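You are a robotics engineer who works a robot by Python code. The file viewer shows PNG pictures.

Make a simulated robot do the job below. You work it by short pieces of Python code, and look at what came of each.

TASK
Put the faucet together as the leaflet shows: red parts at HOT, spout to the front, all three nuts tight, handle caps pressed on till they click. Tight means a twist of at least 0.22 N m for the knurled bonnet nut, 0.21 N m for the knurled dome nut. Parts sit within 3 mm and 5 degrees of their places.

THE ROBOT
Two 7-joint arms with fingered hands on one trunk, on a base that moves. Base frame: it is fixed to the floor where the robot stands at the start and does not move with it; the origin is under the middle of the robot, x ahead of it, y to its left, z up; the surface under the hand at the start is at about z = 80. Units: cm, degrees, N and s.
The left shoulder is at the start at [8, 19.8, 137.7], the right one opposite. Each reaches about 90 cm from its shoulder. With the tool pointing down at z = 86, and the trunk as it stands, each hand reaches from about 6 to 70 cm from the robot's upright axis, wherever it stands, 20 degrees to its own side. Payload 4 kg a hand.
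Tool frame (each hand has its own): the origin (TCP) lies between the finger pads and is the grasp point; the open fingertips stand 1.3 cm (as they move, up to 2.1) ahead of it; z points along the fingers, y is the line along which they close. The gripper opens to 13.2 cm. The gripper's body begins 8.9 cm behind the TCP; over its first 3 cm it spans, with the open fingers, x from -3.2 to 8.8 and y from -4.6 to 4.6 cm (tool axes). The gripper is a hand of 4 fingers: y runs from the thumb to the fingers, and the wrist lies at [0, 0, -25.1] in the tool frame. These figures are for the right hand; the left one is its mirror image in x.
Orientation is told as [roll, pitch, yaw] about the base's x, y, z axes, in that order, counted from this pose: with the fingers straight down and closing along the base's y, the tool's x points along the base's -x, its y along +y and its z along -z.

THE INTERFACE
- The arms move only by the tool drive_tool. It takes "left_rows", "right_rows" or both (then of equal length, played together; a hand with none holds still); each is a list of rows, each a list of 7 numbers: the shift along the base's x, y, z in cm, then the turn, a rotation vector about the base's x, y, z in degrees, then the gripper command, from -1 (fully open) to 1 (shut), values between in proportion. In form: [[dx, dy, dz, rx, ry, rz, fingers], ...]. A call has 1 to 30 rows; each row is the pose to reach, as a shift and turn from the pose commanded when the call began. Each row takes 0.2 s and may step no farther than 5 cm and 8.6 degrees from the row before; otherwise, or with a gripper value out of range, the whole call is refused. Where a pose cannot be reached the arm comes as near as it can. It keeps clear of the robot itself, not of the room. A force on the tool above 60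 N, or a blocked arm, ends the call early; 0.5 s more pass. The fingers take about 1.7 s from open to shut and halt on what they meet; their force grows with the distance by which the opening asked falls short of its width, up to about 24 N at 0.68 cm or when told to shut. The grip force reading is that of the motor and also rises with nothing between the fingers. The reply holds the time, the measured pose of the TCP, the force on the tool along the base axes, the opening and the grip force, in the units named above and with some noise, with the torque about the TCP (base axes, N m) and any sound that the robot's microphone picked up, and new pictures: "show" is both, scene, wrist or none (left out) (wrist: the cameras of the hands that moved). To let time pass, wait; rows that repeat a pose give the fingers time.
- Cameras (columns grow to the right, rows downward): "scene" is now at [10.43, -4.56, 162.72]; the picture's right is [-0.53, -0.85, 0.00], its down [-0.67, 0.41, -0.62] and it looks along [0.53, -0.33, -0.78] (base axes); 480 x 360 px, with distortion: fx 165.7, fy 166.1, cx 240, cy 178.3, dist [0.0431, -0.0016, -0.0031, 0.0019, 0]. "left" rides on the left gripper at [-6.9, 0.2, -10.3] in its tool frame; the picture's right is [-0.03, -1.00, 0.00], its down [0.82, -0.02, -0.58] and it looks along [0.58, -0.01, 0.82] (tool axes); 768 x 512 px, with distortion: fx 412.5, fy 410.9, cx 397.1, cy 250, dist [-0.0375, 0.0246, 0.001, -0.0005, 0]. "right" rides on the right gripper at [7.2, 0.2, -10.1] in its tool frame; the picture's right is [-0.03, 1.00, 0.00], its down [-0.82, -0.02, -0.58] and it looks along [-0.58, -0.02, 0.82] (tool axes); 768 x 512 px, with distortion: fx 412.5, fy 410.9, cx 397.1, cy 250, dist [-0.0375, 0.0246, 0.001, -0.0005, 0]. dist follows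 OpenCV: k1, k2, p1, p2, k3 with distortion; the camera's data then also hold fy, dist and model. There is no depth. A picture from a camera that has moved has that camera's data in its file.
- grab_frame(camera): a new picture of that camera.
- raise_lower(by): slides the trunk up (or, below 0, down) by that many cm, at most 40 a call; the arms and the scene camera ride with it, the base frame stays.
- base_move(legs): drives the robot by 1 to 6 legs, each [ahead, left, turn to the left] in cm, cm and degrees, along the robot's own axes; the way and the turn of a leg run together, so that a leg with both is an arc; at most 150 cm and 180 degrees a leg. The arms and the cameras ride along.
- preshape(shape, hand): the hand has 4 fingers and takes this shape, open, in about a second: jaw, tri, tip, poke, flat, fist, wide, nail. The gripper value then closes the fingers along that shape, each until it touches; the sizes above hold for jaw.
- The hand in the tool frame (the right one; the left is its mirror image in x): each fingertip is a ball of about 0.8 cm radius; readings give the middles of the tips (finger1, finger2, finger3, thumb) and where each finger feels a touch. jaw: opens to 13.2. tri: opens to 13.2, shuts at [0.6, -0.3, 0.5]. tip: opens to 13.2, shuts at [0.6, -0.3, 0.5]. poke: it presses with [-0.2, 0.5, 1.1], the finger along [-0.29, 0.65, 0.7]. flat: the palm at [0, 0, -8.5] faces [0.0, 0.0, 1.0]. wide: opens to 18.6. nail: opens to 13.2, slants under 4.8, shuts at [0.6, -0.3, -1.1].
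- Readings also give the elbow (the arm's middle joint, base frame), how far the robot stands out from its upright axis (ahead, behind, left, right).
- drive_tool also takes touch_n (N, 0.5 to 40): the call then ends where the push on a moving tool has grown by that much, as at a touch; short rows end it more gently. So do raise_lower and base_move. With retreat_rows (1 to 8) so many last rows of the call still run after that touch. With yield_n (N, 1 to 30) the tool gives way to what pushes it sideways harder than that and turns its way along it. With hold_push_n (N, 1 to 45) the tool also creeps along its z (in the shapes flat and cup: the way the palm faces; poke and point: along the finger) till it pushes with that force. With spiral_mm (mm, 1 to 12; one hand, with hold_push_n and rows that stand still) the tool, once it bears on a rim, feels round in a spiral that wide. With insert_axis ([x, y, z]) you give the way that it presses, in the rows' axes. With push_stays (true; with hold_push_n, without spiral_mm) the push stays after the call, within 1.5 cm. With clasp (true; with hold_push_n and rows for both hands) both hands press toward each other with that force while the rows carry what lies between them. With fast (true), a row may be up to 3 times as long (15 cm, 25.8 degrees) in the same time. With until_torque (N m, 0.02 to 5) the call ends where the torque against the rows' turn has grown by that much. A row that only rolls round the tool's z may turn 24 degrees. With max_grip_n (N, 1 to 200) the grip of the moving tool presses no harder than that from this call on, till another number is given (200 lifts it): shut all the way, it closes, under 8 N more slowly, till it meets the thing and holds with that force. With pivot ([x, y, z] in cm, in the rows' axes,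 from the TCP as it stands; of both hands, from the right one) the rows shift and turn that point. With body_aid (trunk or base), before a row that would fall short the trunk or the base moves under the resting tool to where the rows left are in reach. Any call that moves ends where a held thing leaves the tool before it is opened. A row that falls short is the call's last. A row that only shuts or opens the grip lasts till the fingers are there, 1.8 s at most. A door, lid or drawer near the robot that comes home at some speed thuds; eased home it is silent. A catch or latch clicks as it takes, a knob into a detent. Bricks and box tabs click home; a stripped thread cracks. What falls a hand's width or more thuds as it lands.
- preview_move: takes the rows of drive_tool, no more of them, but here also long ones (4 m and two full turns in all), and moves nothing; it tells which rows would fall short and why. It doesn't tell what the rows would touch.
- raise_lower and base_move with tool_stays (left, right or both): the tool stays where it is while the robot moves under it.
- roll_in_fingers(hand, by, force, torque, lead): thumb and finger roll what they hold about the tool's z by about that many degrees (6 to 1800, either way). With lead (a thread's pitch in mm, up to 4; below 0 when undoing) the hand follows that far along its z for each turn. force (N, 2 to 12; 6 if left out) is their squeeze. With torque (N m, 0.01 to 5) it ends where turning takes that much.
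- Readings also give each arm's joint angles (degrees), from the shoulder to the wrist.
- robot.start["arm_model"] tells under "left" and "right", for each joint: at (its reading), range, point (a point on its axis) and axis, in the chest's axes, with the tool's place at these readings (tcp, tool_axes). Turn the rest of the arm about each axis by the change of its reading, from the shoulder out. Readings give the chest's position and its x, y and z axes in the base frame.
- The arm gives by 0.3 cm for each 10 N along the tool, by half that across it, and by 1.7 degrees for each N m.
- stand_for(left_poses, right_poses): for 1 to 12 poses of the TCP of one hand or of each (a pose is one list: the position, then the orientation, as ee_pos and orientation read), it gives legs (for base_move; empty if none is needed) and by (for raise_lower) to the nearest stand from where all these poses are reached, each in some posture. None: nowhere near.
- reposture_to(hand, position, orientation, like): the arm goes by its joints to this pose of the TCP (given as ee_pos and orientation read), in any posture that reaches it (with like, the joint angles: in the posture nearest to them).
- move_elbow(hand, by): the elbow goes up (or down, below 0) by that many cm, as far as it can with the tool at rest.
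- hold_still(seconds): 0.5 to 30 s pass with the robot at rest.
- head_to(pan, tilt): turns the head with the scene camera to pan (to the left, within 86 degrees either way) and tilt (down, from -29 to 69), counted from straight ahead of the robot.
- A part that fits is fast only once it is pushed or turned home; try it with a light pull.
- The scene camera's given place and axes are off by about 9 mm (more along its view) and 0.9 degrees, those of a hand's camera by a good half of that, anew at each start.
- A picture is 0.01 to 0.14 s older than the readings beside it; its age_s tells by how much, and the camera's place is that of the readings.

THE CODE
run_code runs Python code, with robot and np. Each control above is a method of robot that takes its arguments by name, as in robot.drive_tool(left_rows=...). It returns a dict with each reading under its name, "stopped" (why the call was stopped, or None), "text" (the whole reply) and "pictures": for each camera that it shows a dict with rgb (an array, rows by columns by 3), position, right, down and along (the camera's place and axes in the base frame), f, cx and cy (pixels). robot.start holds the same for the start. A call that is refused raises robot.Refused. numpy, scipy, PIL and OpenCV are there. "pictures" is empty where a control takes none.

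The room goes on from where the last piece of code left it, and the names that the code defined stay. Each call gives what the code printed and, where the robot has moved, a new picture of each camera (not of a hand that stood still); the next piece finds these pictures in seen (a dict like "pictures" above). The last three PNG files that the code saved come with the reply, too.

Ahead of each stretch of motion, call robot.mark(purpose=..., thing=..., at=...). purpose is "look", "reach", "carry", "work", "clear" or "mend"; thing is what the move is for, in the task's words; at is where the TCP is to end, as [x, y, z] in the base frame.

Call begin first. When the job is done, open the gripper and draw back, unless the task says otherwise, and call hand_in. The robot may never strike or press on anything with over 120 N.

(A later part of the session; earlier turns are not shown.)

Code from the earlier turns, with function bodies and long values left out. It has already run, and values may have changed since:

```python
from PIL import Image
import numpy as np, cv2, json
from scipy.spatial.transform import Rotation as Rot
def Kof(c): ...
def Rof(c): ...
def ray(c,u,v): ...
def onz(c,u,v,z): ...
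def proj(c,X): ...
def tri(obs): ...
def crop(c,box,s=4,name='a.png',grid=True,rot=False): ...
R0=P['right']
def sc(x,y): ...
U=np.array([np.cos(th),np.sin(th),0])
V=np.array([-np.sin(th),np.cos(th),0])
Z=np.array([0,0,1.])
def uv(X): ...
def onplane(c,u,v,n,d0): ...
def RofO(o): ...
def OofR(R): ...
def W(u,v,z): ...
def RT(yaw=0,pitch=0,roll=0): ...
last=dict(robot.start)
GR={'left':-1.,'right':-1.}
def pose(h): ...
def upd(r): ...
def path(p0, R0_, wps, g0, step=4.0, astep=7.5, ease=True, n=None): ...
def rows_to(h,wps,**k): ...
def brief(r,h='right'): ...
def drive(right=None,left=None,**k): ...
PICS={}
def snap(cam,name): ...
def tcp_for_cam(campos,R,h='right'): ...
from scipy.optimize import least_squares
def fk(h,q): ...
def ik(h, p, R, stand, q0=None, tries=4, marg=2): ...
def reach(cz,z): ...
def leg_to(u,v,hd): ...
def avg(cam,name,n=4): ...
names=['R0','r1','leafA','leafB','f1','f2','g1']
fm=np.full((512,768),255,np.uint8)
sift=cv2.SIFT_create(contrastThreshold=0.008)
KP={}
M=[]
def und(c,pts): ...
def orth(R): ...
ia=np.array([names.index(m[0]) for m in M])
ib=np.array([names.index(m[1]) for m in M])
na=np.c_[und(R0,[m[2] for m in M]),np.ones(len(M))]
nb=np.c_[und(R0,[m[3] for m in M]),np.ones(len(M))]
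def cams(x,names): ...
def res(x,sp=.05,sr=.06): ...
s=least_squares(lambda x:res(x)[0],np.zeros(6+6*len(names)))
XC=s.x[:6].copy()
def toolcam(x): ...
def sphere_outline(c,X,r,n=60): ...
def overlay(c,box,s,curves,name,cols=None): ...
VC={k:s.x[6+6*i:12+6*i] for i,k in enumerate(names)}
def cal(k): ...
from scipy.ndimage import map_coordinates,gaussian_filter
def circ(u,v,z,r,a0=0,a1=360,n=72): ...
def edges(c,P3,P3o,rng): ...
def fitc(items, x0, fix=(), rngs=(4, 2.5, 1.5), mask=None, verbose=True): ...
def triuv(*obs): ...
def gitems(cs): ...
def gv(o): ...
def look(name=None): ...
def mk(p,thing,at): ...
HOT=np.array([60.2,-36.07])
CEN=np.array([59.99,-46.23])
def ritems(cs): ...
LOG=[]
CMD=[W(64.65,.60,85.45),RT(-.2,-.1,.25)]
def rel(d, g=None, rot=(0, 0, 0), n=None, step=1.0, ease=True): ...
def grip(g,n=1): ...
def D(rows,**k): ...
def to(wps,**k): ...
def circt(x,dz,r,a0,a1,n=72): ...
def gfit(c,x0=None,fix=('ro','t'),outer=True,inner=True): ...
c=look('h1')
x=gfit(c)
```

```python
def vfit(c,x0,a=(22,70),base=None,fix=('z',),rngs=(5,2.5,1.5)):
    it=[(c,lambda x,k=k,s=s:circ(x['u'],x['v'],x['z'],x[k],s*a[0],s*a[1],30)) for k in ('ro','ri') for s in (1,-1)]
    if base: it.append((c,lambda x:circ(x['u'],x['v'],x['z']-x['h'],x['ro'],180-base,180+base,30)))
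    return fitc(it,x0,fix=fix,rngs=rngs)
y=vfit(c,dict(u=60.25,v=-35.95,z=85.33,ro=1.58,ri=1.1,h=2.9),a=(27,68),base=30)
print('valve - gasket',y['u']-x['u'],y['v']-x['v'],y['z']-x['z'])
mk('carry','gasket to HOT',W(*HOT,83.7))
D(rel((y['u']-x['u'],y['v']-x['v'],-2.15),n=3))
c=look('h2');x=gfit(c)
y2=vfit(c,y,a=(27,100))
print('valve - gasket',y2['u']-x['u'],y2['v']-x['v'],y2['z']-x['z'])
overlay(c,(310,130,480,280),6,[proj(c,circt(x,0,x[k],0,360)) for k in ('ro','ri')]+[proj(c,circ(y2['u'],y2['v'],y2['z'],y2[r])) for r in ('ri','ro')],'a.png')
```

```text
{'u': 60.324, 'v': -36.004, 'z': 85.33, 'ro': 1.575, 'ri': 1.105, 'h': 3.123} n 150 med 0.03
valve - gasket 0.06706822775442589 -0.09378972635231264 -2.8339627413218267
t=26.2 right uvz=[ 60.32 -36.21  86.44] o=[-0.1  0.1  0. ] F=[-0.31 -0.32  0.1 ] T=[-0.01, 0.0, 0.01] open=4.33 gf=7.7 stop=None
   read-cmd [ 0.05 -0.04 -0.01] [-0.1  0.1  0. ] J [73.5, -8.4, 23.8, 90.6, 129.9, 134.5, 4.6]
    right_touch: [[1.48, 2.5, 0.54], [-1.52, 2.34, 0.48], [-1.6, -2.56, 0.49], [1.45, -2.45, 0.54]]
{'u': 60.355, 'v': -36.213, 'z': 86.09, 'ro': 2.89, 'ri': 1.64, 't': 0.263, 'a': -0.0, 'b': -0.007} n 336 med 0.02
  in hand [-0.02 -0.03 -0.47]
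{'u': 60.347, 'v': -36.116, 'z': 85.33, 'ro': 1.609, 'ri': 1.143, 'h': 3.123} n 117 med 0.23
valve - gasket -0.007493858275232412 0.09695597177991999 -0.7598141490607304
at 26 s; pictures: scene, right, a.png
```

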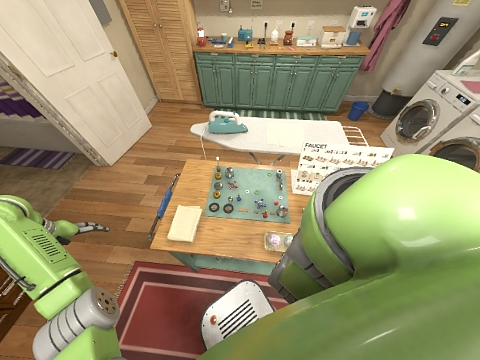

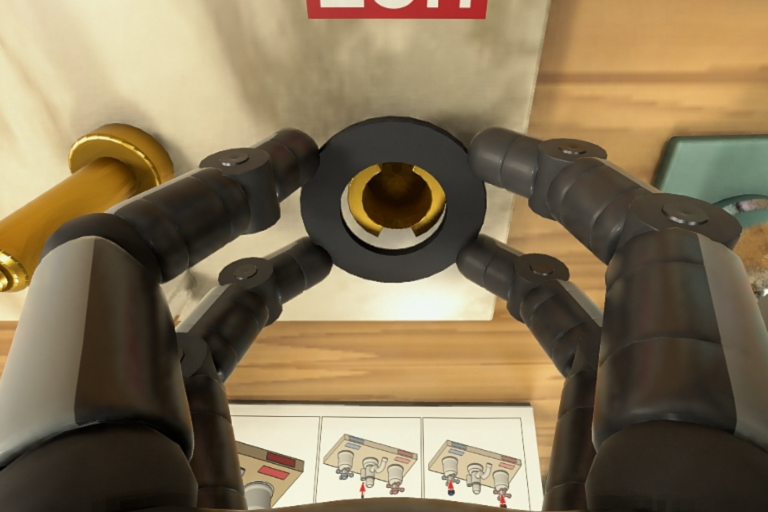

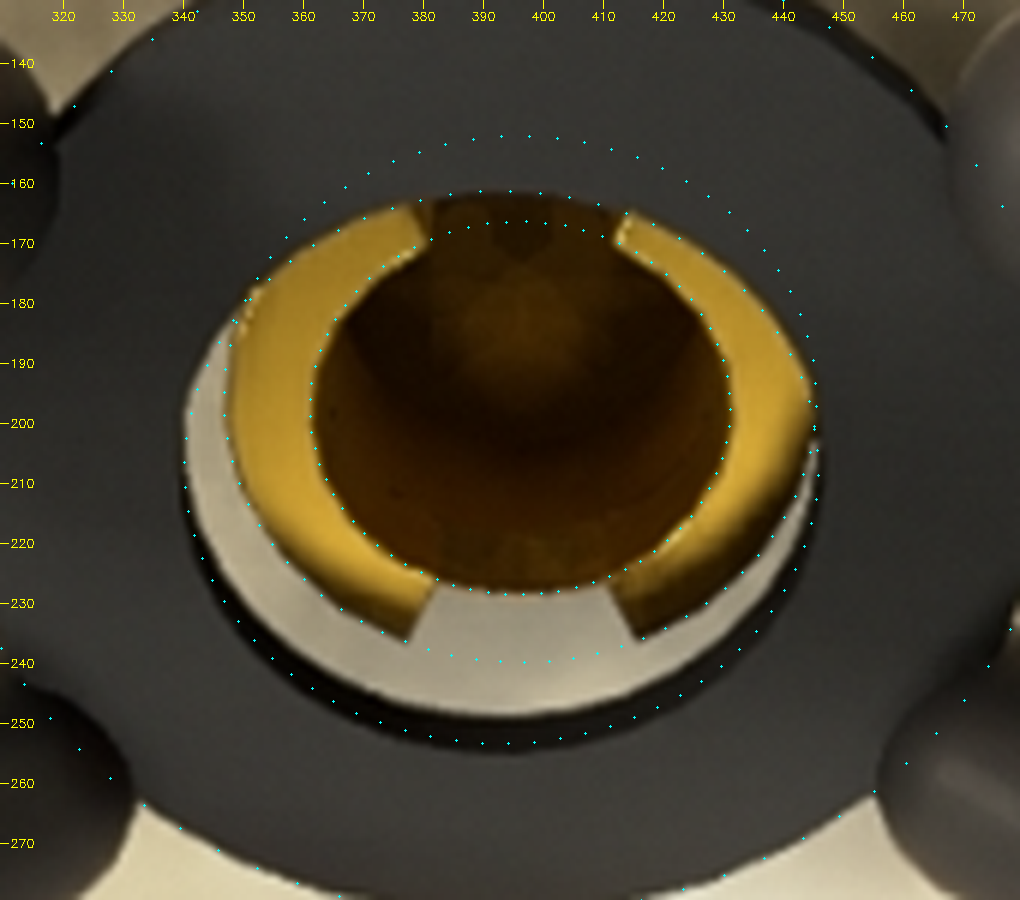

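```python
def handmask(c):
    im=c['rgb'].astype(float);g=gaussian_filter(im.max(2),1.5)
    dark=(g<95).astype(np.uint8);dark[:118]=0
    dark=cv2.morphologyEx(dark,cv2.MORPH_CLOSE,np.ones((9,9),np.uint8))
    dark[fm==0]=1
    n,lab=cv2.connectedComponents(dark);m=(lab==lab[505,20])|(lab==lab[505,750])
    return np.where(cv2.dilate(m.astype(np.uint8),np.ones((13,13),np.uint8))>0,0,255).astype(np.uint8)
def addview(k,partners=None,region=lambda X:X[1]<-26):
    global M
    g=cv2.cvtColor(PICS[k]['rgb'],cv2.COLOR_RGB2GRAY);KP[k]=sift.detectAndCompute(g,handmask(PICS[k]));ck=cal(k);out=[]
    for b in (partners or names):
        if b==k: continue
        cb=cal(b)
        if np.linalg.norm(cb['position']-ck['position'])<1.5: continue
        ms=cv2.BFMatcher().knnMatch(KP[k][1],KP[b][1],k=2);n=0
        for m1,m2 in ms:
            if m1.distance<.75*m2.distance:
                pa=np.array(KP[k][0][m1.queryIdx].pt)-.25;pb=np.array(KP[b][0][m1.trainIdx].pt)-.25
                X,e=tri([(ck,*pa),(cb,*pb)])
                if np.abs(e).max()<5 and 76<X[2]<112 and 35<X@U<100 and region(uv(X)): M.append((k,b,pa,pb,X));n+=1
        out.append((b,n))
    if k not in names: names.append(k)
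    print(k,out)
def BA(sp=.08,sr=.07):
    global ia,ib,na,nb,XC,VC,s
    ia=np.array([names.index(m[0]) for m in M]);ib=np.array([names.index(m[1]) for m in M])
    na=np.c_[und(R0,[m[2] for m in M]),np.ones(len(M))];nb=np.c_[und(R0,[m[3] for m in M]),np.ones(len(M))]
    x0=np.r_[XC,np.concatenate([VC.get(k,np.zeros(6)) for k in names])]
    s=least_squares(lambda x:np.r_[res(x,sp,sr)[0],(x[:3]-XC0[:3])/.08],x0,max_nfev=40)
    XC=s.x[:6].copy();VC={k:s.x[6+6*i:12+6*i] for i,k in enumerate(names)}
    print('mount',XC,'med',np.median(abs(res(s.x)[1])).round(3))
    for k in names: print(k,uv(VC[k][:3]),uv(VC[k][3:]))
XC0=XC.copy()
addview('h1');addview('h2');addview('g2',['g1','r1','R0'],lambda X:True)
BA()
f1,f2,h1,h2=[cal(k) for k in ('f1','f2','h1','h2')]
it=[(c,lambda x,k=k,s_=s_,a=a:circ(x['u'],x['v'],x['z'],x[k],s_*a[0],s_*a[1],30)) for c,k,a in ((f2,'ri',(35,140)),(f2,'ro',(30,80)),(h1,'ri',(30,70)),(h1,'ro',(27,65)),(h2,'ri',(35,140))) for s_ in (1,-1)]
y=fitc(it,dict(u=60.3,v=-36.05,z=85.4,ro=1.58,ri=1.11),rngs=(4,2.5,1.5))
x=gfit(h2);print('valve - gasket',y['u']-x['u'],y['v']-x['v'],y['z']-x['z'])
for p in [(('f2',394.2,45.1),('h2',307,18.5)),(('f2',494.2,46.3),('h2',485.5,19)),(('f2',495,242),('h2',492.5,320))]: triuv(*p)
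```

```text
h1 [('R0', 15), ('r1', 12), ('leafA', 47), ('leafB', 38), ('f1', 38), ('f2', 65), ('g1', 0)]
h2 [('R0', 11), ('r1', 6), ('leafA', 26), ('leafB', 22), ('f1', 18), ('f2', 34), ('g1', 0), ('h1', 67)]
g2 [('g1', 17), ('r1', 1), ('R0', 2)]
mount [-0.79 -0.19 -0.62 -0.32  0.16 -0.75] med 0.125
R0 [ 0.03  0.08 -0.04] [0.   0.02 0.03]
r1 [ 0.01 -0.01 -0.03] [-0.02  0.01 -0.01]
leafA [-0.04 -0.02 -0.  ] [-0.01  0.02 -0.  ]
leafB [ 0.03 -0.01  0.03] [ 0.02 -0.03 -0.02]
f1 [0.02 0.03 0.05] [ 0.01 -0.01  0.04]
f2 [ 0.06 -0.06 -0.04] [-0.02 -0.02 -0.02]
g1 [0.02 0.09 0.06] [ 0.03 -0.04  0.01]
h1 [-0.07 -0.05  0.02] [-0.02  0.02 -0.01]
h2 [-0.04  0.03 -0.07] [0.01 0.02 0.02]
g2 [-0.01 -0.08  0.01] [-0.01  0.   -0.01]
{'u': 60.273, 'v': -36.082, 'z': 85.311, 'ro': 1.587, 'ri': 1.114} n 300 med 0.22
{'u': 60.322, 'v': -36.19, 'z': 86.002, 'ro': 2.89, 'ri': 1.64, 't': 0.263, 'a': 0.0, 'b': -0.007} n 336 med 0.02
  in hand [-0.01 -0.04 -0.49]
valve - gasket -0.04949867912507244 0.10727009958598899 -0.691112344104809
[ 55.28 -38.8   82.56] [array([-0. ,  0.2]), array([ 0.1, -0.3])]
[ 55.43 -33.11  82.07] [array([ 0.1, -0. ]), array([-0.1,  0.1])]
[ 68.71 -31.44  82.4 ] [array([0.4, 0. ]), array([-0.6, -0.1])]
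at 26 s; pictures: none, as the robot has not moved
```

```python
def down(d,dz,first=.25,step=.5,g=None):
    g=GR['right'] if g is None else g
    rows=[[*W(d[0],d[1],-first),0,0,0,g]];z=first
    while z<dz-1e-6:
        z=min(dz,z+step);rows.append([*W(d[0],d[1],-z),0,0,0,g])
    return [[float(v) for v in r] for r in rows]
D(down((-.05,.09),2.9,first=.2,step=.4),touch_n=2.5)
c=look('h3');x=gfit(c,inner=False)
crop(c,(270,90,520,310),4,'a.png')
```

```text
t=28.6 right uvz=[ 60.36 -36.16  83.84] o=[-0.1  0.1  0. ] F=[-0.6  -0.11 -0.1 ] T=[0.0, 0.04, 0.0] open=4.37 gf=7.6 stop=stopped in row 8 (right hand): the force on the tool changed by as much as was asked; the commanded pose now lies on the row's line, as far along as the tool got
   read-cmd [0. 0. 0.] [0. 0. 0.] J [73.5, -7.2, 19.8, 89.2, 134.7, 127.3, 9.4]
    right_touch: [[1.64, 2.55, 0.51], [-1.53, 2.42, 0.44], [-1.5, -2.53, 0.5], [1.45, -2.49, 0.45]]
    stopped in row 8 (right hand): the force on the tool changed by as much as was asked; the commanded pose now lies on the row's line, as far along as the tool got
{'u': 60.316, 'v': -36.09, 'z': 83.422, 'ro': 2.89, 'ri': 1.63, 't': 0.263, 'a': 0.003, 'b': -0.005} n 153 med 0.05
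  in hand [-0.02 -0.04 -0.45]
at 29 s; pictures: scene, right, a.png
```

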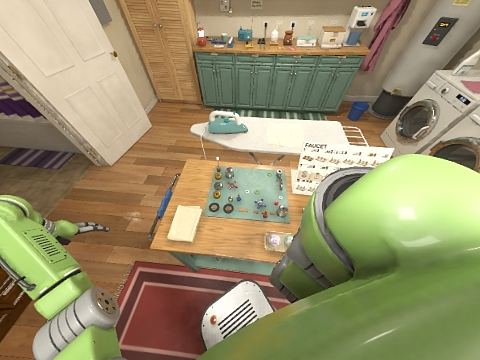

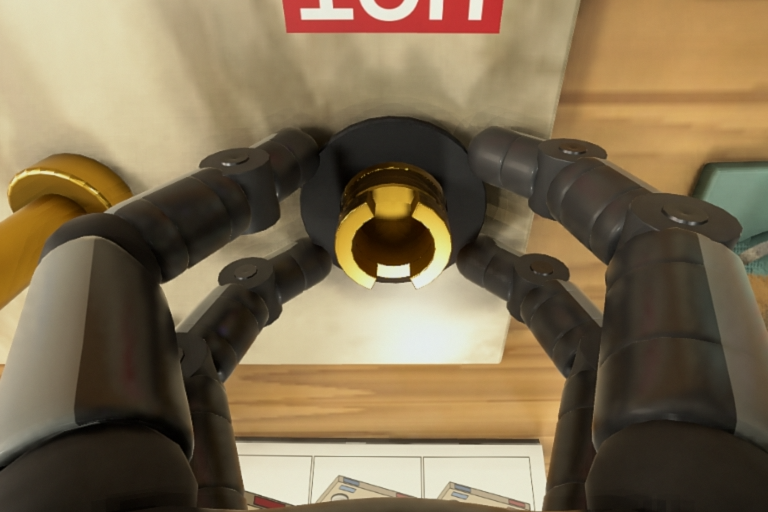

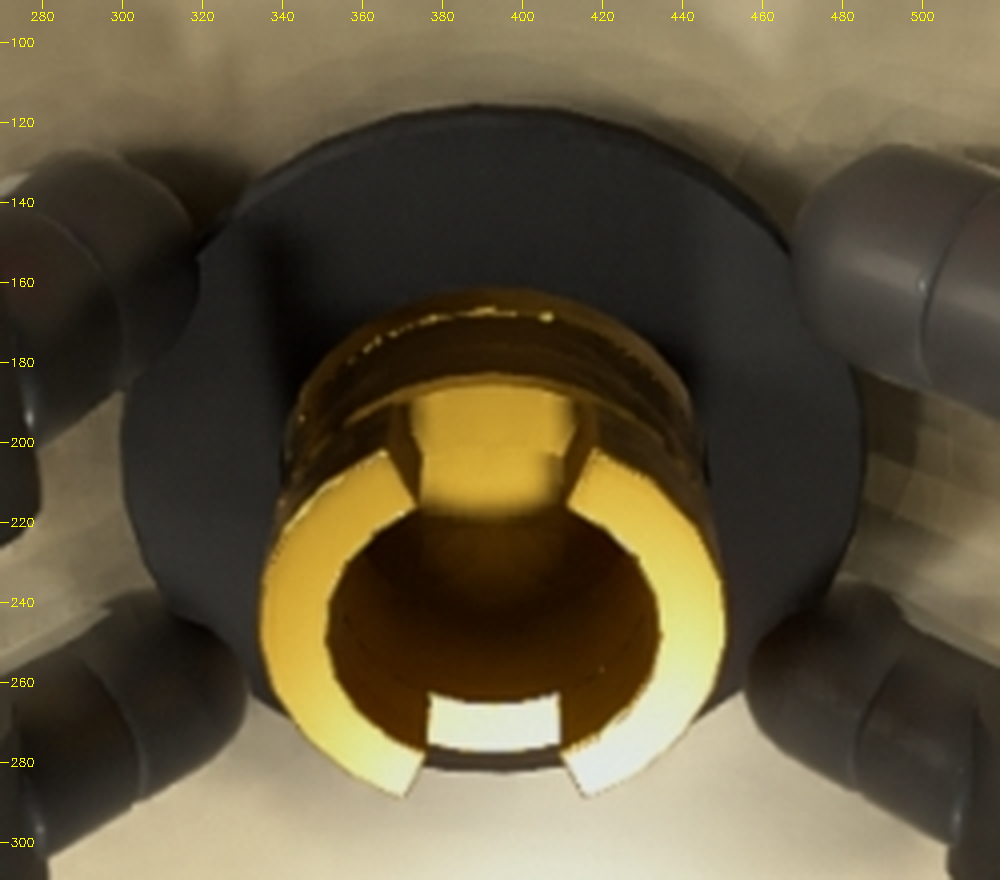

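```python
it=[(c,lambda x,k=k,s_=s_,a=a:circ(x['u'],x['v'],x['z'],x[k],s_*a[0],s_*a[1],40)) for k,a in (('ri',(32,145)),('ro',(27,100))) for s_ in (1,-1)]
y=fitc(it,dict(u=x['u'],v=x['v'],z=85.35,ro=1.58,ri=1.11),fix=('u',),rngs=(6,2.5,1.5))
y=fitc(it,dict(y,ro=1.58),fix=('ro',),rngs=(3,2.5,1.5))
for p in [(373,216.5),(411.5,215.5),(375,277),(410,277),(366,202),(418.5,201.5),(369.5,288.5),(416,288.5)]:
    q=uv(onz(c,*p,y['z']))-[y['u'],y['v'],y['z']];print(q[:2],np.degrees(np.arctan2(q[1],q[0])).round(1))
mk('clear','gasket at HOT',W(*HOT,90))
D(grip(gv(6.2)))
D(rel((0,0,6.5),step=2.5))
c=look('h4')
crop(c,(270,20,520,260),4,'a.png')
x=fitc([(c,lambda x:circ(x['u'],x['v'],x['z'],x['ro'],-75,75)),(c,lambda x:circ(x['u'],x['v'],x['z']-.26,x['ro'],110,250))],dict(u=60.3,v=-36.1,z=82.7,ro=2.89),fix=('ro',),rngs=(6,3,1.5))
```

```text
{'u': 60.316, 'v': -36.098, 'z': 85.485, 'ro': 1.555, 'ri': 1.121} n 160 med 0.23
{'u': 60.415, 'v': -36.1, 'z': 85.342, 'ro': 1.58, 'ri': 1.139} n 160 med 0.23
[-1.04 -0.49] -154.6
[-1.05  0.51] 154.2
[ 0.98 -0.53] -28.4
[1.   0.48] 25.4
[-1.47 -0.65] -156.1
[-1.46  0.68] 154.9
[ 1.41 -0.71] -26.7
[1.44 0.65] 24.4
t=30.1 right uvz=[ 60.36 -36.17  83.85] o=[0. 0. 0.] F=[ 0.11 -0.6   0.3 ] T=[0.02, -0.05, 0.03] open=6.47 gf=0.1 stop=None
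   read-cmd [ 0.   -0.01  0.01] [ 0.1 -0.1  0. ] J [73.5, -7.2, 19.8, 89.2, 134.7, 127.3, 9.4]
    right_touch: [[1.78, 4.4, 1.44], -, -, -]
t=31.5 right uvz=[ 60.32 -35.94  90.28] o=[-0.1  0.   0. ] F=[ 0.32  0.01 -0.1 ] T=[-0.01, 0.01, -0.04] open=6.23 gf=0.0 stop=None
   read-cmd [-0.04  0.22 -0.06] [ 0.  -0.1  0. ] J [73.4, -11.2, 31.3, 91.7, 121.8, 145.5, -3.4]
{'u': 60.245, 'v': -36.126, 'z': 82.81, 'ro': 2.89} n 144 med 0.02
at 32 s; pictures: scene, right, a.png
```

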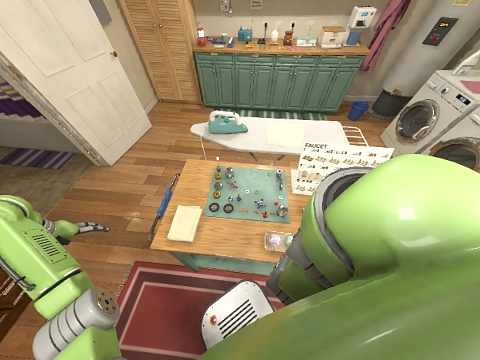

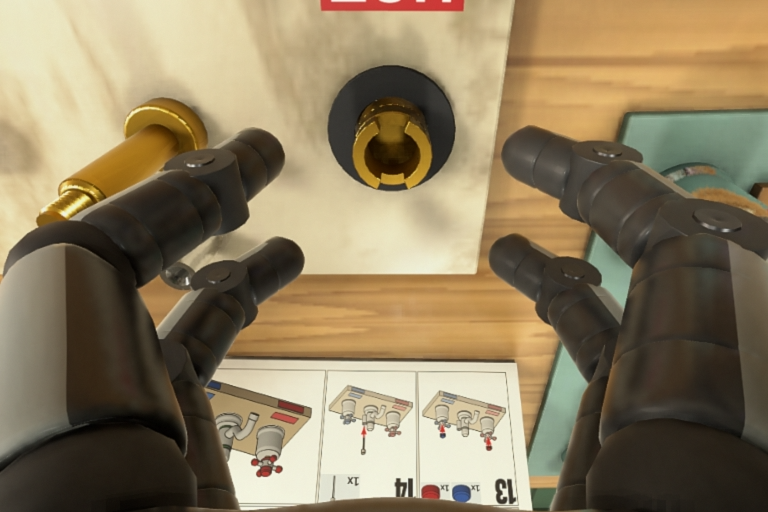

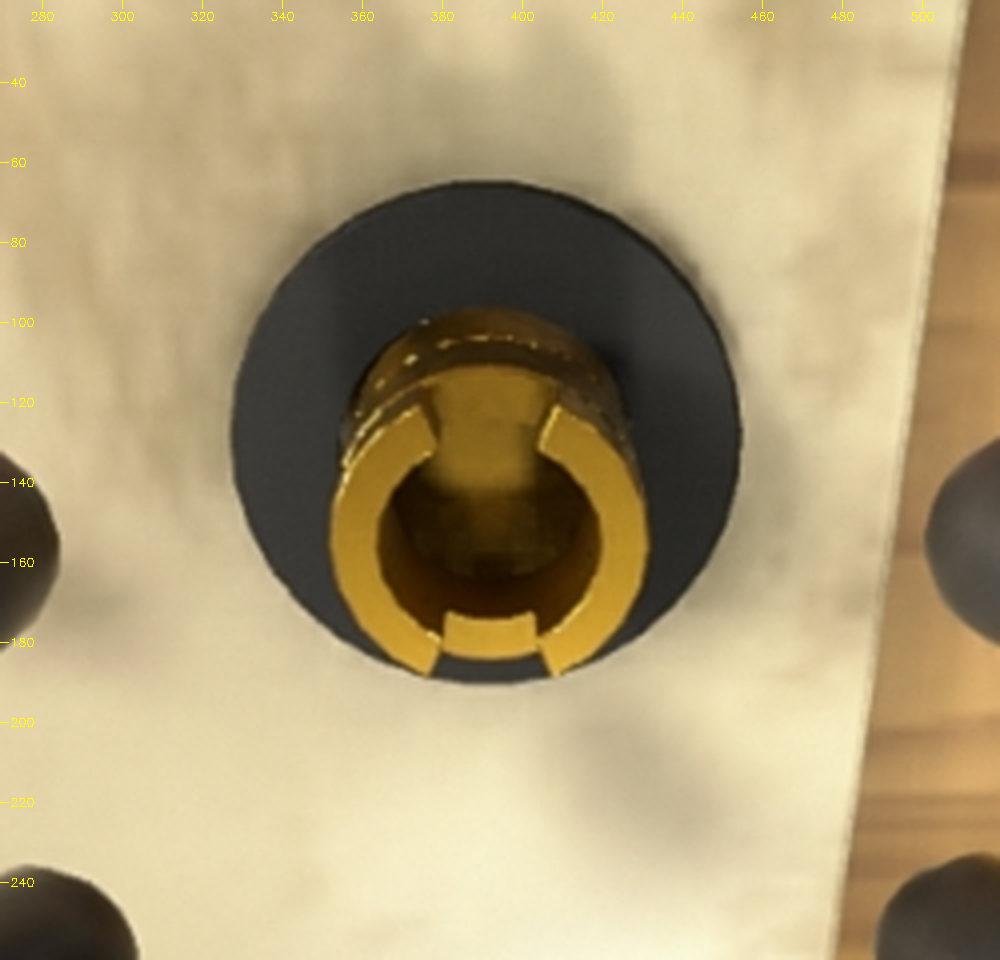

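```python
def pick_gasket(u,v,label,frm):
    mk('reach',label,W(u,v,82.4))
    D(to(frm+[((u-.5,v-2.5,90),RT(0),gv(6.2)),((u,v,85.2),RT(0),gv(6.2))],step=3.5))
    c=look();p=uv(c['ctcp'][0])
    x=fitc(gitems([c]),dict(u=u,v=v,z=82.0,ro=2.89,ri=1.63,t=.263),fix=('ro','t'),rngs=(9,4,1.5))
    d=np.array([x['u'],x['v'],x['z']+.45])-p;print('shift',d)
    assert abs(d[0])<.5 and abs(d[1])<.5 and abs(d[2]+2.75)<.35
    D(rel(d,n=4),touch_n=4)
    assert not last['stopped']
    D(grip(1),max_grip_n=8)
    return c
cg2=pick_gasket(64.58,8.65,'second gasket',[((60.5,-30,90.8),RT(0),gv(6.2))]);PICS['g3']=PICS[cg2['name']]
c=look();x=gfit(c)
```

```text
t=35.3 right uvz=[64.46  8.93 85.  ] o=[ 0.1 -0.2 -0.2] F=[-0.3   0.53  0.3 ] T=[0.01, -0.02, -0.01] open=6.23 gf=0.1 stop=None
   read-cmd [-0.12  0.28 -0.2 ] [ 0.1 -0.2 -0.2] J [2.0, 8.4, 6.9, 88.3, 133.2, 129.7, 79.4]
{'u': 64.716, 'v': 8.875, 'z': 81.868, 'ro': 2.89, 'ri': 1.636, 't': 0.263} n 245 med 0.02
shift [ 0.22 -0.1  -2.85]
t=37.0 right uvz=[64.67  8.74 82.28] o=[ 0.2 -0.2 -0.2] F=[-0.99 -0.78  0.7 ] T=[-0.05, 0.04, -0.03] open=6.23 gf=0.0 stop=None
   read-cmd [-0.13  0.19 -0.07] [ 0.2 -0.2 -0.2] J [2.4, 9.8, 3.8, 85.0, 138.3, 121.4, 84.1]
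    right_touch: [-, -, [-1.71, -4.04, 1.4], -]
t=38.2 right uvz=[64.67  8.77 82.29] o=[ 0.3 -0.2 -0.2] F=[-0.52 -0.93  0.6 ] T=[0.06, 0.01, -0.03] open=4.51 gf=7.3 stop=None
   read-cmd [-0.13  0.22 -0.06] [ 0.3 -0.2 -0.2] J [2.4, 9.8, 3.8, 85.0, 138.4, 121.4, 84.1]
    right_touch: [[1.71, 2.57, 0.69], [-1.46, 2.49, 0.51], [-1.51, -2.42, 0.46], [1.35, -2.52, 0.51]]
{'u': 64.612, 'v': 8.783, 'z': 81.9, 'ro': 2.89, 'ri': 1.632, 't': 0.263, 'a': 0.001, 'b': -0.0} n 294 med 0.18
  in hand [-0.04  0.   -0.36]
at 38 s; pictures: scene, right
```

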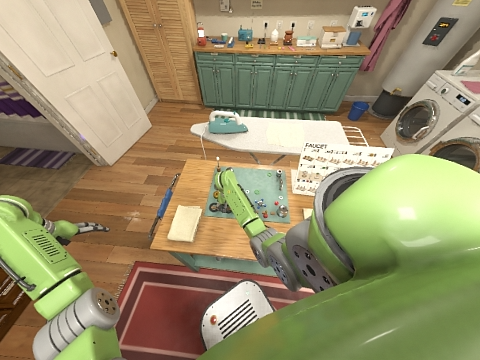

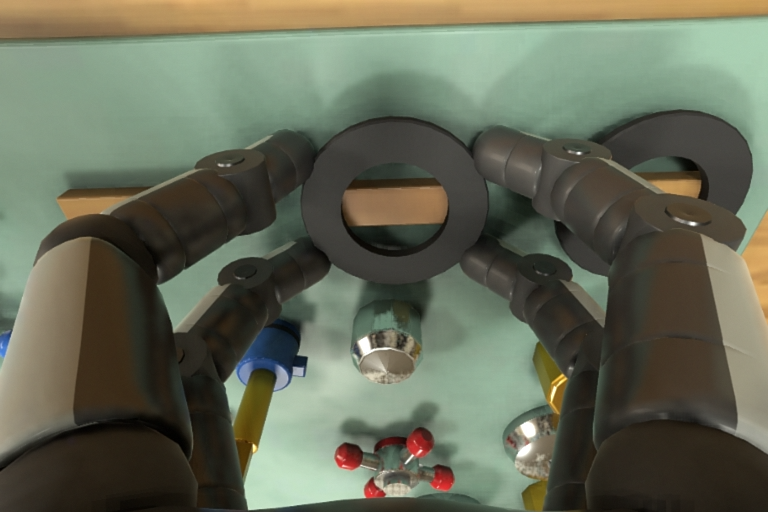

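```python
mk('carry','gasket to the middle post',W(*CEN,83.8))
p=uv(CMD[0])
D(to([((p[0],p[1],84.5),None),((p[0]-.8,p[1]-1.5,90.5),None),((60.5,-36,93.5),None),((CEN[0]+.06,CEN[1],93.2),RT(0))],step=3.5))
c=look('c1');x=gfit(c)
y=fitc([(c,lambda x:circ(x['u'],x['v'],x['z'],x['r'],-70,70))],dict(u=60.0,v=-46.2,z=90.5,r=.506),fix=('z',),rngs=(7,3,1.5))
print('post - gasket',y['u']-x['u'],y['v']-x['v'])
overlay(c,(290,90,500,300),4,[proj(c,circ(y['u'],y['v'],y['z'],y['r']))],'a.png')
if max(abs(y['u']-x['u']),abs(y['v']-x['v']))<.45:
    D(rel((y['u']-x['u'],y['v']-x['v'],-7.6),step=2),touch_n=4)
    c=look('c2');x=gfit(c,inner=False)
    crop(c,(290,90,500,400),4,'b.png')
```

```text
t=42.9 right uvz=[ 60.   -46.17  93.13] o=[ 0.3 -0.2 -0.2] F=[ 0.32 -0.31 -0.1 ] T=[0.01, 0.01, 0.01] open=4.4 gf=7.8 stop=None
   read-cmd [-0.05  0.06 -0.07] [ 0.3 -0.2 -0.2] J [85.2, -1.1, 36.9, 76.2, 121.5, 146.5, -15.8]
    right_touch: [[1.54, 2.36, 0.49], [-1.49, 2.44, 0.44], [-1.54, -2.46, 0.44], [1.58, -2.48, 0.47]]
{'u': 59.799, 'v': -46.245, 'z': 92.724, 'ro': 2.89, 'ri': 1.641, 't': 0.263, 'a': 0.011, 'b': 0.008} n 336 med 0.01
  in hand [-0.05 -0.03 -0.35]
{'u': 59.971, 'v': -46.379, 'z': 90.5, 'r': 0.417} n 72 med 0.07
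post - gasket 0.17202318033379527 -0.13355036951871568
t=47.2 right uvz=[ 60.17 -46.19  85.44] o=[ 0.3 -0.2 -0.2] F=[ 0.56  0.52 -1.3 ] T=[-0.04, -0.01, 0.06] open=4.28 gf=7.9 stop=None
   read-cmd [-0.05  0.18 -0.16] [ 0.3 -0.2 -0.2] J [85.1, 3.4, 22.7, 75.1, 135.7, 126.4, -1.5]
    right_touch: [[1.76, 2.48, 0.52], [-1.46, 2.42, 0.53], [-1.49, -2.35, 0.43], [1.51, -2.5, 0.48]]
{'u': 60.113, 'v': -46.225, 'z': 85.162, 'ro': 2.89, 'ri': 1.63, 't': 0.263, 'a': 0.009, 'b': 0.002} n 163 med 0.02
  in hand [-0.05 -0.01 -0.36]
at 47 s; pictures: scene, right, a.png, b.png
```

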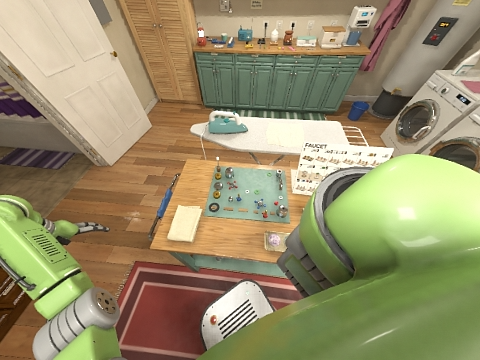

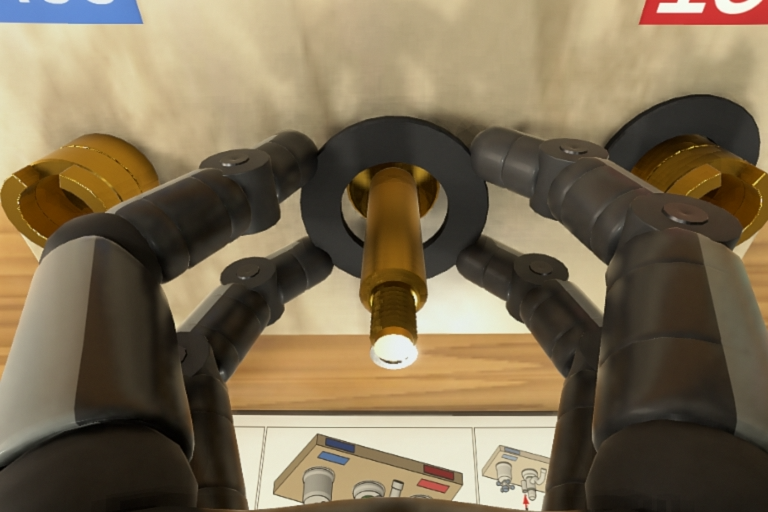

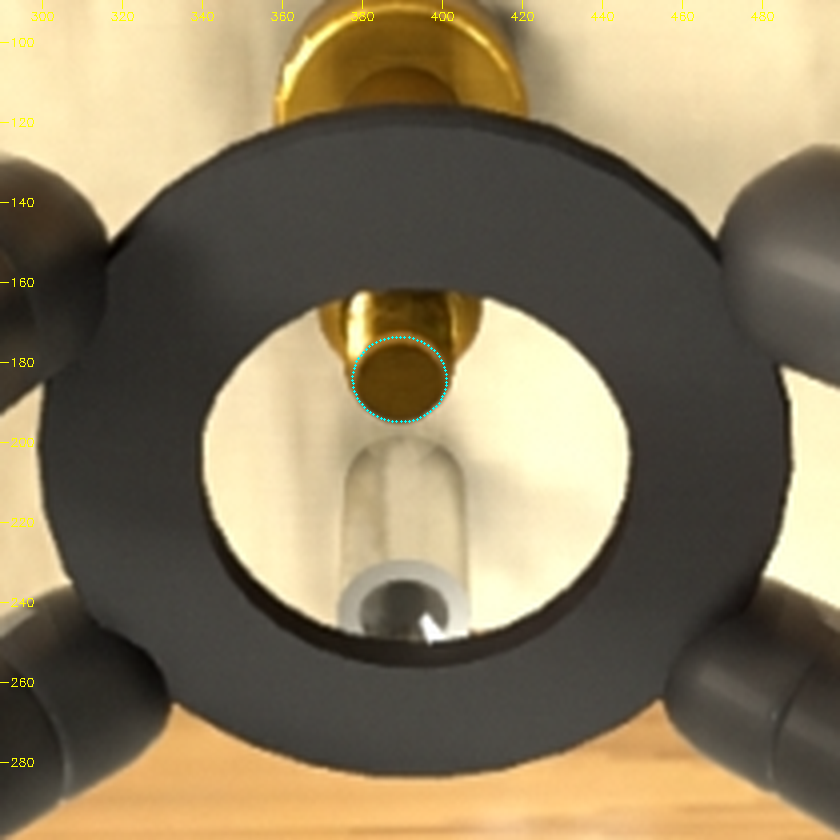

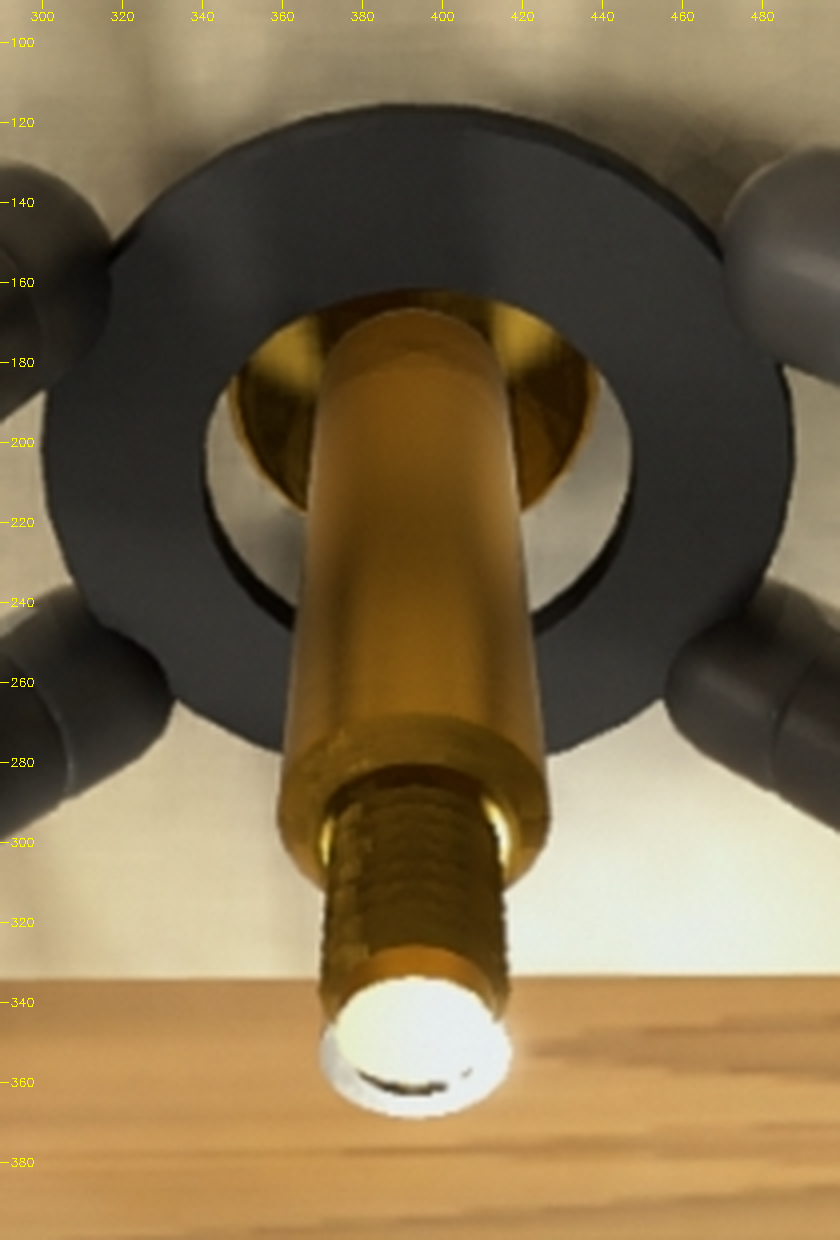

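```python
for k in ('h3','h4','c1','c2'): addview(k,['f1','f2','h1','leafA','leafB','h4','c1'] if k[0]=='c' and k!='c1' else ['f1','f2','h1','leafA','leafB'])
BA()
f1,f2,c1,c2,h4=[cal(k) for k in ('f1','f2','c1','c2','h4')]
print(uv(onplane(c2,393,166.5,U,60.02-.8)),uv(onplane(c2,393,268,U,60.02-.8)),uv(onplane(c2,393,333.5,U,60.02-.42)),uv(onplane(c2,393,368.5,U,60.02+.5)))
C=lambda c,z,r,a0,a1,n=40:(c,lambda x:circ(x['u'],x['v'],x[z] if isinstance(z,str) else z,x[r] if isinstance(r,str) else r,a0,a1,n))
it=[C(c2,'zb','rp',130,230),C(c2,'zs','rp',60,100),C(c2,'zs','rp',-100,-60),C(c2,'zs','rp',140,220),C(c2,'zb2','rb',40,90),C(c2,'zb2','rb',-90,-40),C(c2,'zt','rt',120,240),C(c1,'zt','rt',100,260),C(c1,'zd','rb',130,230),C(f1,'zd','rb',120,240),C(f2,'zd','rb',120,240),C(f1,'zb','rp',140,240),C(f2,'zb','rp',120,220),C(f1,'zb2','rb',-100,-40),C(f2,'zb2','rb',40,100),C(f1,'zt','rt',120,240),C(f2,'zt','rt',120,240)]
y=fitc(it,dict(u=60.02,v=-46.25,zb=83.4,rp=.8,zs=88.9,zb2=83.3,rb=1.57,zt=90.5,rt=.42,zd=82.5),rngs=(4,2.5,1.5))
POST=dict(y)
x=gfit(c2,inner=False)
y2=fitc(it[:7],y,fix=('rp','zs','zb2','rb','zt','rt','zb'),rngs=(3,2,1.5))
print('post - gasket',y['u']-x['u'],y['v']-x['v'],y2['u']-x['u'],y2['v']-x['v'])
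overlay(c2,(320,140,470,380),5,[proj(c2,f(y)) for c_,f in it[:7]],'a.png')
```

```text
h3 [('f1', 6), ('f2', 13), ('h1', 21), ('leafA', 0), ('leafB', 2)]
h4 [('f1', 49), ('f2', 110), ('h1', 118), ('leafA', 72), ('leafB', 63)]
c1 [('f1', 136), ('f2', 120), ('h1', 33), ('leafA', 72), ('leafB', 80)]
c2 [('f1', 26), ('f2', 28), ('h1', 13), ('leafA', 6), ('leafB', 14), ('h4', 14), ('c1', 28)]
mount [-0.79 -0.18 -0.61 -0.3   0.11 -0.75] med 0.127
R0 [ 0.02  0.07 -0.05] [0.   0.03 0.03]
r1 [ 0.01 -0.02 -0.02] [-0.03  0.01 -0.01]
leafA [-0.03 -0.02  0.  ] [-0.    0.02 -0.02]
leafB [ 0.03 -0.03  0.04] [ 0.03 -0.03 -0.03]
f1 [0.02 0.02 0.05] [ 0.03 -0.01  0.04]
f2 [ 0.06 -0.08 -0.06] [-0.   -0.03 -0.01]
g1 [0.03 0.09 0.07] [ 0.03 -0.04  0.01]
h1 [-0.06 -0.03  0.02] [-0.04  0.02 -0.06]
h2 [-0.03  0.03 -0.08] [0.01 0.02 0.02]
g2 [ 0.   -0.08  0.01] [-0.01 -0.   -0.01]
h3 [-0.07 -0.03 -0.04] [0.03 0.03 0.03]
h4 [-0.02 -0.02 -0.02] [-0.02  0.   -0.01]
c1 [0.07 0.12 0.08] [-0.02 -0.04  0.06]
c2 [-0.04 -0.01  0.01] [0.01 0.01 0.01]
[ 59.22 -46.25  83.72] [ 59.22 -46.26  89.11] [ 59.6  -46.27  90.69] [ 60.52 -46.29  90.79]
{'u': 60.065, 'v': -46.28, 'zb': 83.61, 'rp': 0.791, 'zs': 89.026, 'zb2': 83.493, 'rb': 1.551, 'zt': 90.387, 'rt': 0.368, 'zd': 82.331} n 657 med 0.2
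{'u': 60.074, 'v': -46.236, 'z': 85.171, 'ro': 2.89, 'ri': 1.63, 't': 0.263, 'a': 0.01, 'b': 0.002} n 163 med 0.01
  in hand [-0.04 -0.01 -0.36]
{'u': 60.064, 'v': -46.281, 'zb': 83.61, 'rp': 0.791, 'zs': 89.026, 'zb2': 83.493, 'rb': 1.551, 'zt': 90.387, 'rt': 0.368, 'zd': 82.331} n 271 med 0.24
post - gasket -0.008696967538242006 -0.04453342191762033 -0.009685707280318923 -0.045314700839249156
at 47 s; pictures: a.png
```

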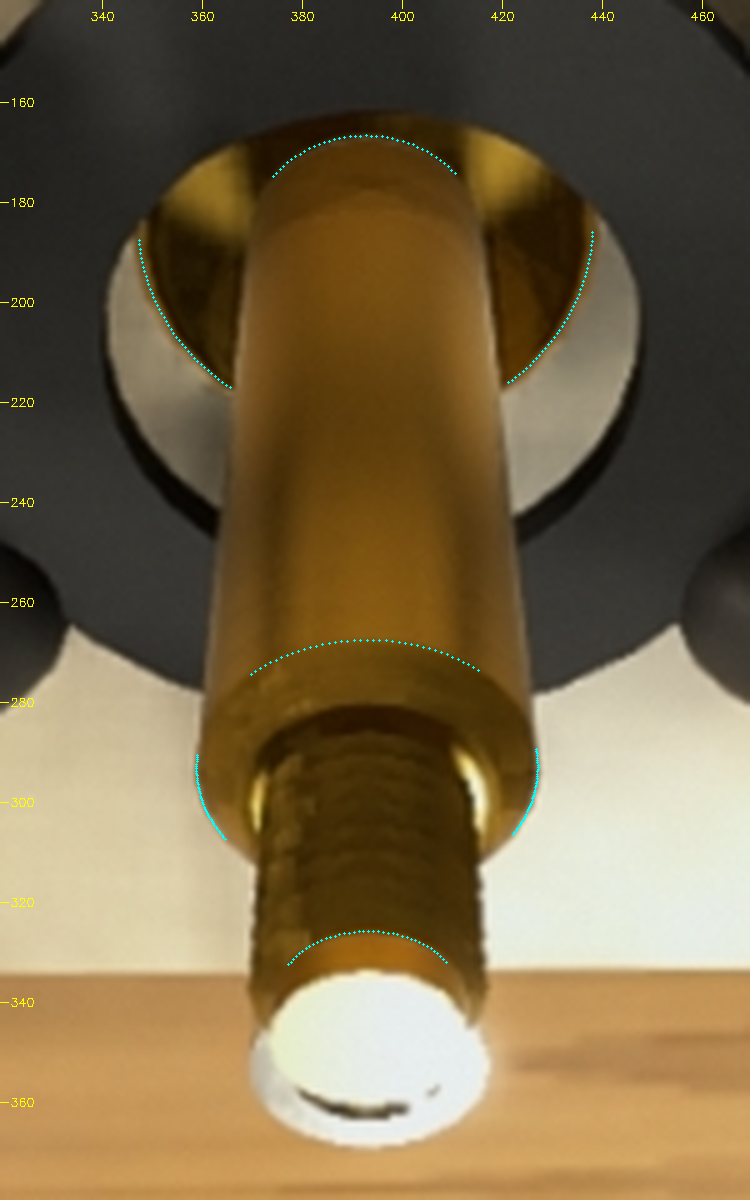

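```python
CEN=np.array([60.06,-46.28]);HOT=np.array([60.25,-36.11]);COLD=np.array([59.87,-56.45])
D(down((-.01,-.045),1.6,first=.3,step=.45),touch_n=2.5)
c=look('c3');x=gfit(c,inner=False)
if x['z']-.26<83.5 and abs(x['a'])<.05 and abs(x['b'])<.05:
    mk('clear','gasket at the middle post',W(*CEN,93))
    D(grip(gv(6.2)))
    D(rel((0,0,9.2),step=3))
    c=look('c4')
    x=fitc([(c,lambda x:circ(x['u'],x['v'],x['z'],x['ro'],30,75)),(c,lambda x:circ(x['u'],x['v'],x['z'],x['ro'],-75,-30)),(c,lambda x:circ(x['u'],x['v'],x['z']-.26,x['ro'],110,250))],dict(u=60.06,v=-46.28,z=82.8,ro=2.89),fix=('ro',),rngs=(6,3,1.5))
    crop(c,(270,20,520,260),4,'a.png')
```

```text
t=48.5 right uvz=[ 60.07 -46.18  83.9 ] o=[ 0.3 -0.2 -0.2] F=[ 0.43 -0.59  0.5 ] T=[0.02, -0.01, -0.01] open=4.26 gf=7.3 stop=None
   read-cmd [-0.15  0.22 -0.1 ] [ 0.3 -0.2 -0.2] J [85.2, 4.2, 20.5, 74.0, 138.1, 122.5, 0.7]
    right_touch: [[1.7, 2.36, 0.57], [-1.54, 2.39, 0.5], [-1.65, -2.45, 0.46], [1.41, -2.41, 0.57]]
{'u': 60.044, 'v': -46.281, 'z': 83.627, 'ro': 2.89, 'ri': 1.63, 't': 0.263, 'a': 0.004, 'b': 0.0} n 153 med 0.01
  in hand [-0.04 -0.01 -0.35]
t=49.6 right uvz=[ 60.04 -46.18  83.87] o=[ 0.3 -0.2 -0.2] F=[ 0.26 -0.44  1.  ] T=[0.02, 0.05, 0.05] open=6.08 gf=0.1 stop=None
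   read-cmd [-0.17  0.23 -0.13] [ 0.3 -0.2 -0.2] J [85.2, 4.2, 20.5, 74.0, 138.1, 122.4, 0.8]
t=51.0 right uvz=[ 60.2  -46.19  93.1 ] o=[ 0.3 -0.3 -0.2] F=[-0.11  0.6   0.5 ] T=[0.0, 0.01, 0.02] open=6.12 gf=0.0 stop=None
   read-cmd [-0.02  0.22 -0.1 ] [ 0.3 -0.3 -0.2] J [85.2, -0.4, 36.2, 76.2, 121.7, 146.3, -15.6]
{'u': 60.088, 'v': -46.192, 'z': 82.685, 'ro': 2.89} n 216 med 0.01
at 51 s; pictures: scene, right, a.png
```

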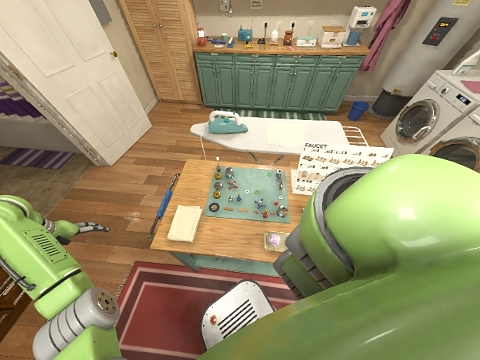

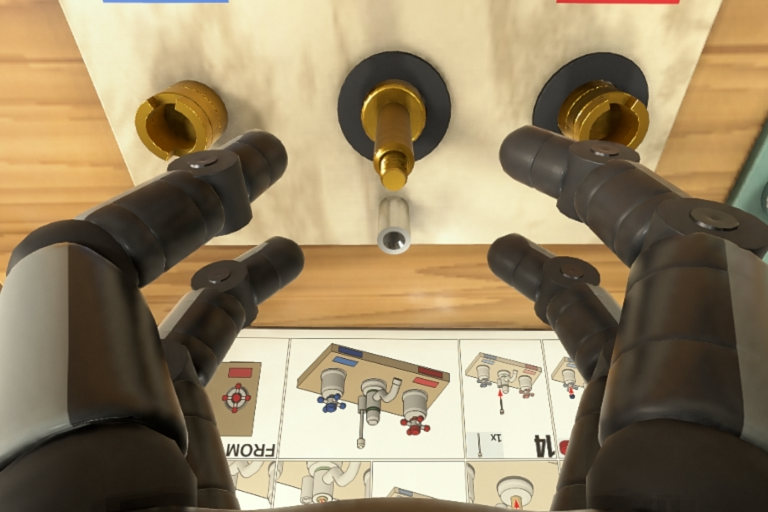

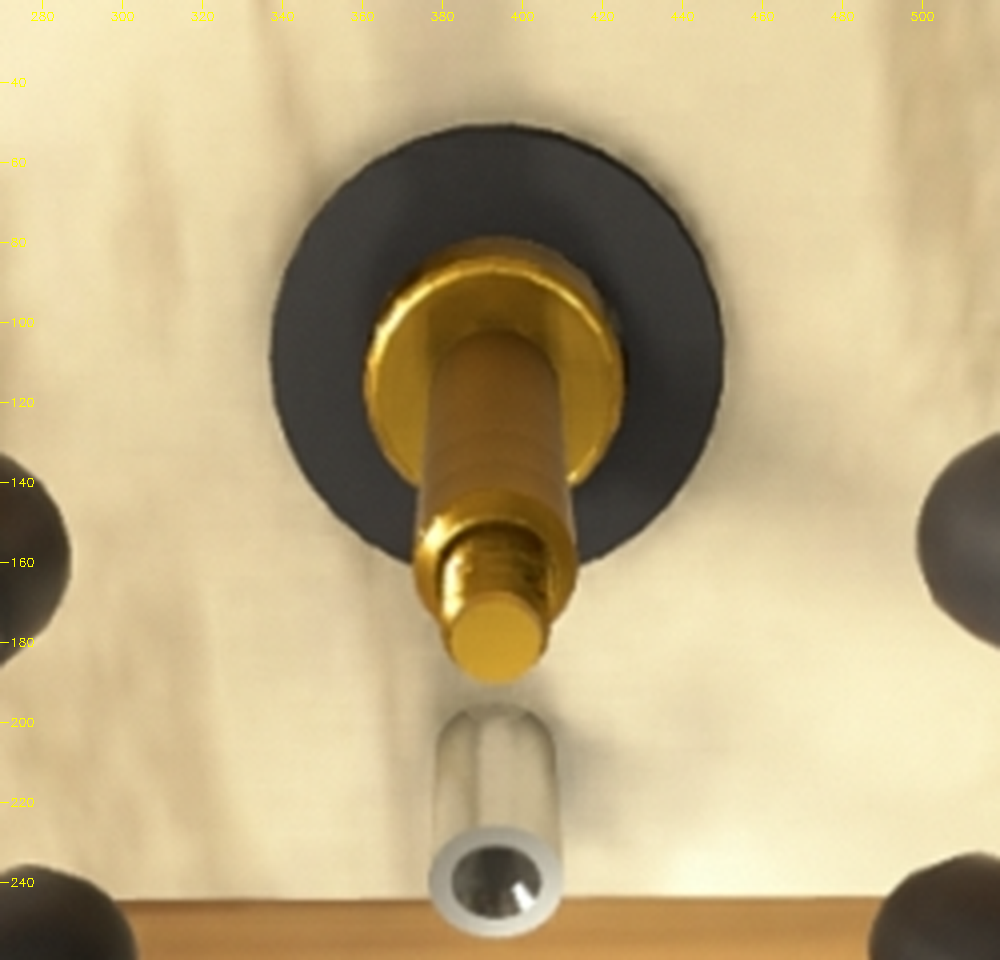

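```python
def sync(a=.6):
    p,R=pose('right');CMD[0]=CMD[0]+a*(p-CMD[0]);CMD[1]=Rot.from_rotvec(a*Rot.from_matrix(R@CMD[1].T).as_rotvec()).as_matrix()@CMD[1]
sync(.75)
def pick_gasket(u,v,label,frm):
    mk('reach',label,W(u,v,82.4))
    D(to(frm+[((u-.5,v-2.5,90),RT(0),gv(6.2)),((u,v,85.2),RT(0),gv(6.2))],step=3.5))
    c=look();p=uv(c['ctcp'][0])
    x=fitc(gitems([c]),dict(u=u,v=v,z=82.0,ro=2.89,ri=1.63,t=.263),fix=('ro','t'),rngs=(9,4,1.5))
    d=np.array([x['u'],x['v'],x['z']+.53])-p;print('shift',d)
    assert abs(d[0])<.5 and abs(d[1])<.5 and abs(d[2]+2.7)<.35
    D(rel(d,n=4),touch_n=4)
    assert not last['stopped']
    D(grip(1),max_grip_n=8)
    return c
cg3=pick_gasket(64.55,16.7,'third gasket',[((60.5,-36,93.2),RT(0),gv(6.2))]);PICS['g4']=PICS[cg3['name']]
c=look();x=gfit(c)
Image.fromarray(cg3['rgb']).resize((1536,1024),Image.LANCZOS).save('a.png')
```

```text
t=55.7 right uvz=[64.45 16.89 85.41] o=[-0.1  0.2  0.3] F=[ 0.23 -0.34 -0.4 ] T=[-0.01, -0.02, 0.0] open=6.12 gf=0.0 stop=None
   read-cmd [-0.1   0.19  0.21] [-0.1  0.2  0.3] J [-6.1, 19.7, 3.0, 77.0, 136.8, 124.2, 90.4]
{'u': 64.654, 'v': 16.676, 'z': 81.943, 'ro': 2.89, 'ri': 1.822, 't': 0.263} n 212 med 0.02
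shift [ 0.23 -0.18 -2.88]
t=57.4 right uvz=[64.56 16.7  82.53] o=[0.  0.2 0.3] F=[-1.02  0.17 -0.2 ] T=[0.0, -0.01, 0.02] open=6.12 gf=0.0 stop=None
   read-cmd [-0.22  0.18  0.21] [-0.   0.2  0.3] J [-5.6, 21.0, 0.2, 73.4, 141.4, 116.1, 94.6]
t=59.5 right uvz=[64.72 16.53 82.44] o=[0.  0.1 0.3] F=[ 0.3  -0.53  0.8 ] T=[-0.04, 0.01, -0.01] open=4.29 gf=7.8 stop=None
   read-cmd [-0.07  0.01  0.12] [0.  0.1 0.3] J [-5.4, 20.9, 0.3, 73.4, 141.4, 116.2, 94.3]
    right_touch: [[1.52, 2.43, 0.43], [-1.36, 2.35, 0.51], [-1.47, -2.52, 0.48], [1.49, -2.52, 0.49]]
{'u': 64.677, 'v': 16.558, 'z': 81.933, 'ro': 2.89, 'ri': 1.633, 't': 0.263, 'a': 0.007, 'b': 0.005} n 290 med 0.05
  in hand [-0.04 -0.04 -0.44]
at 59 s; pictures: scene, right, a.png
```

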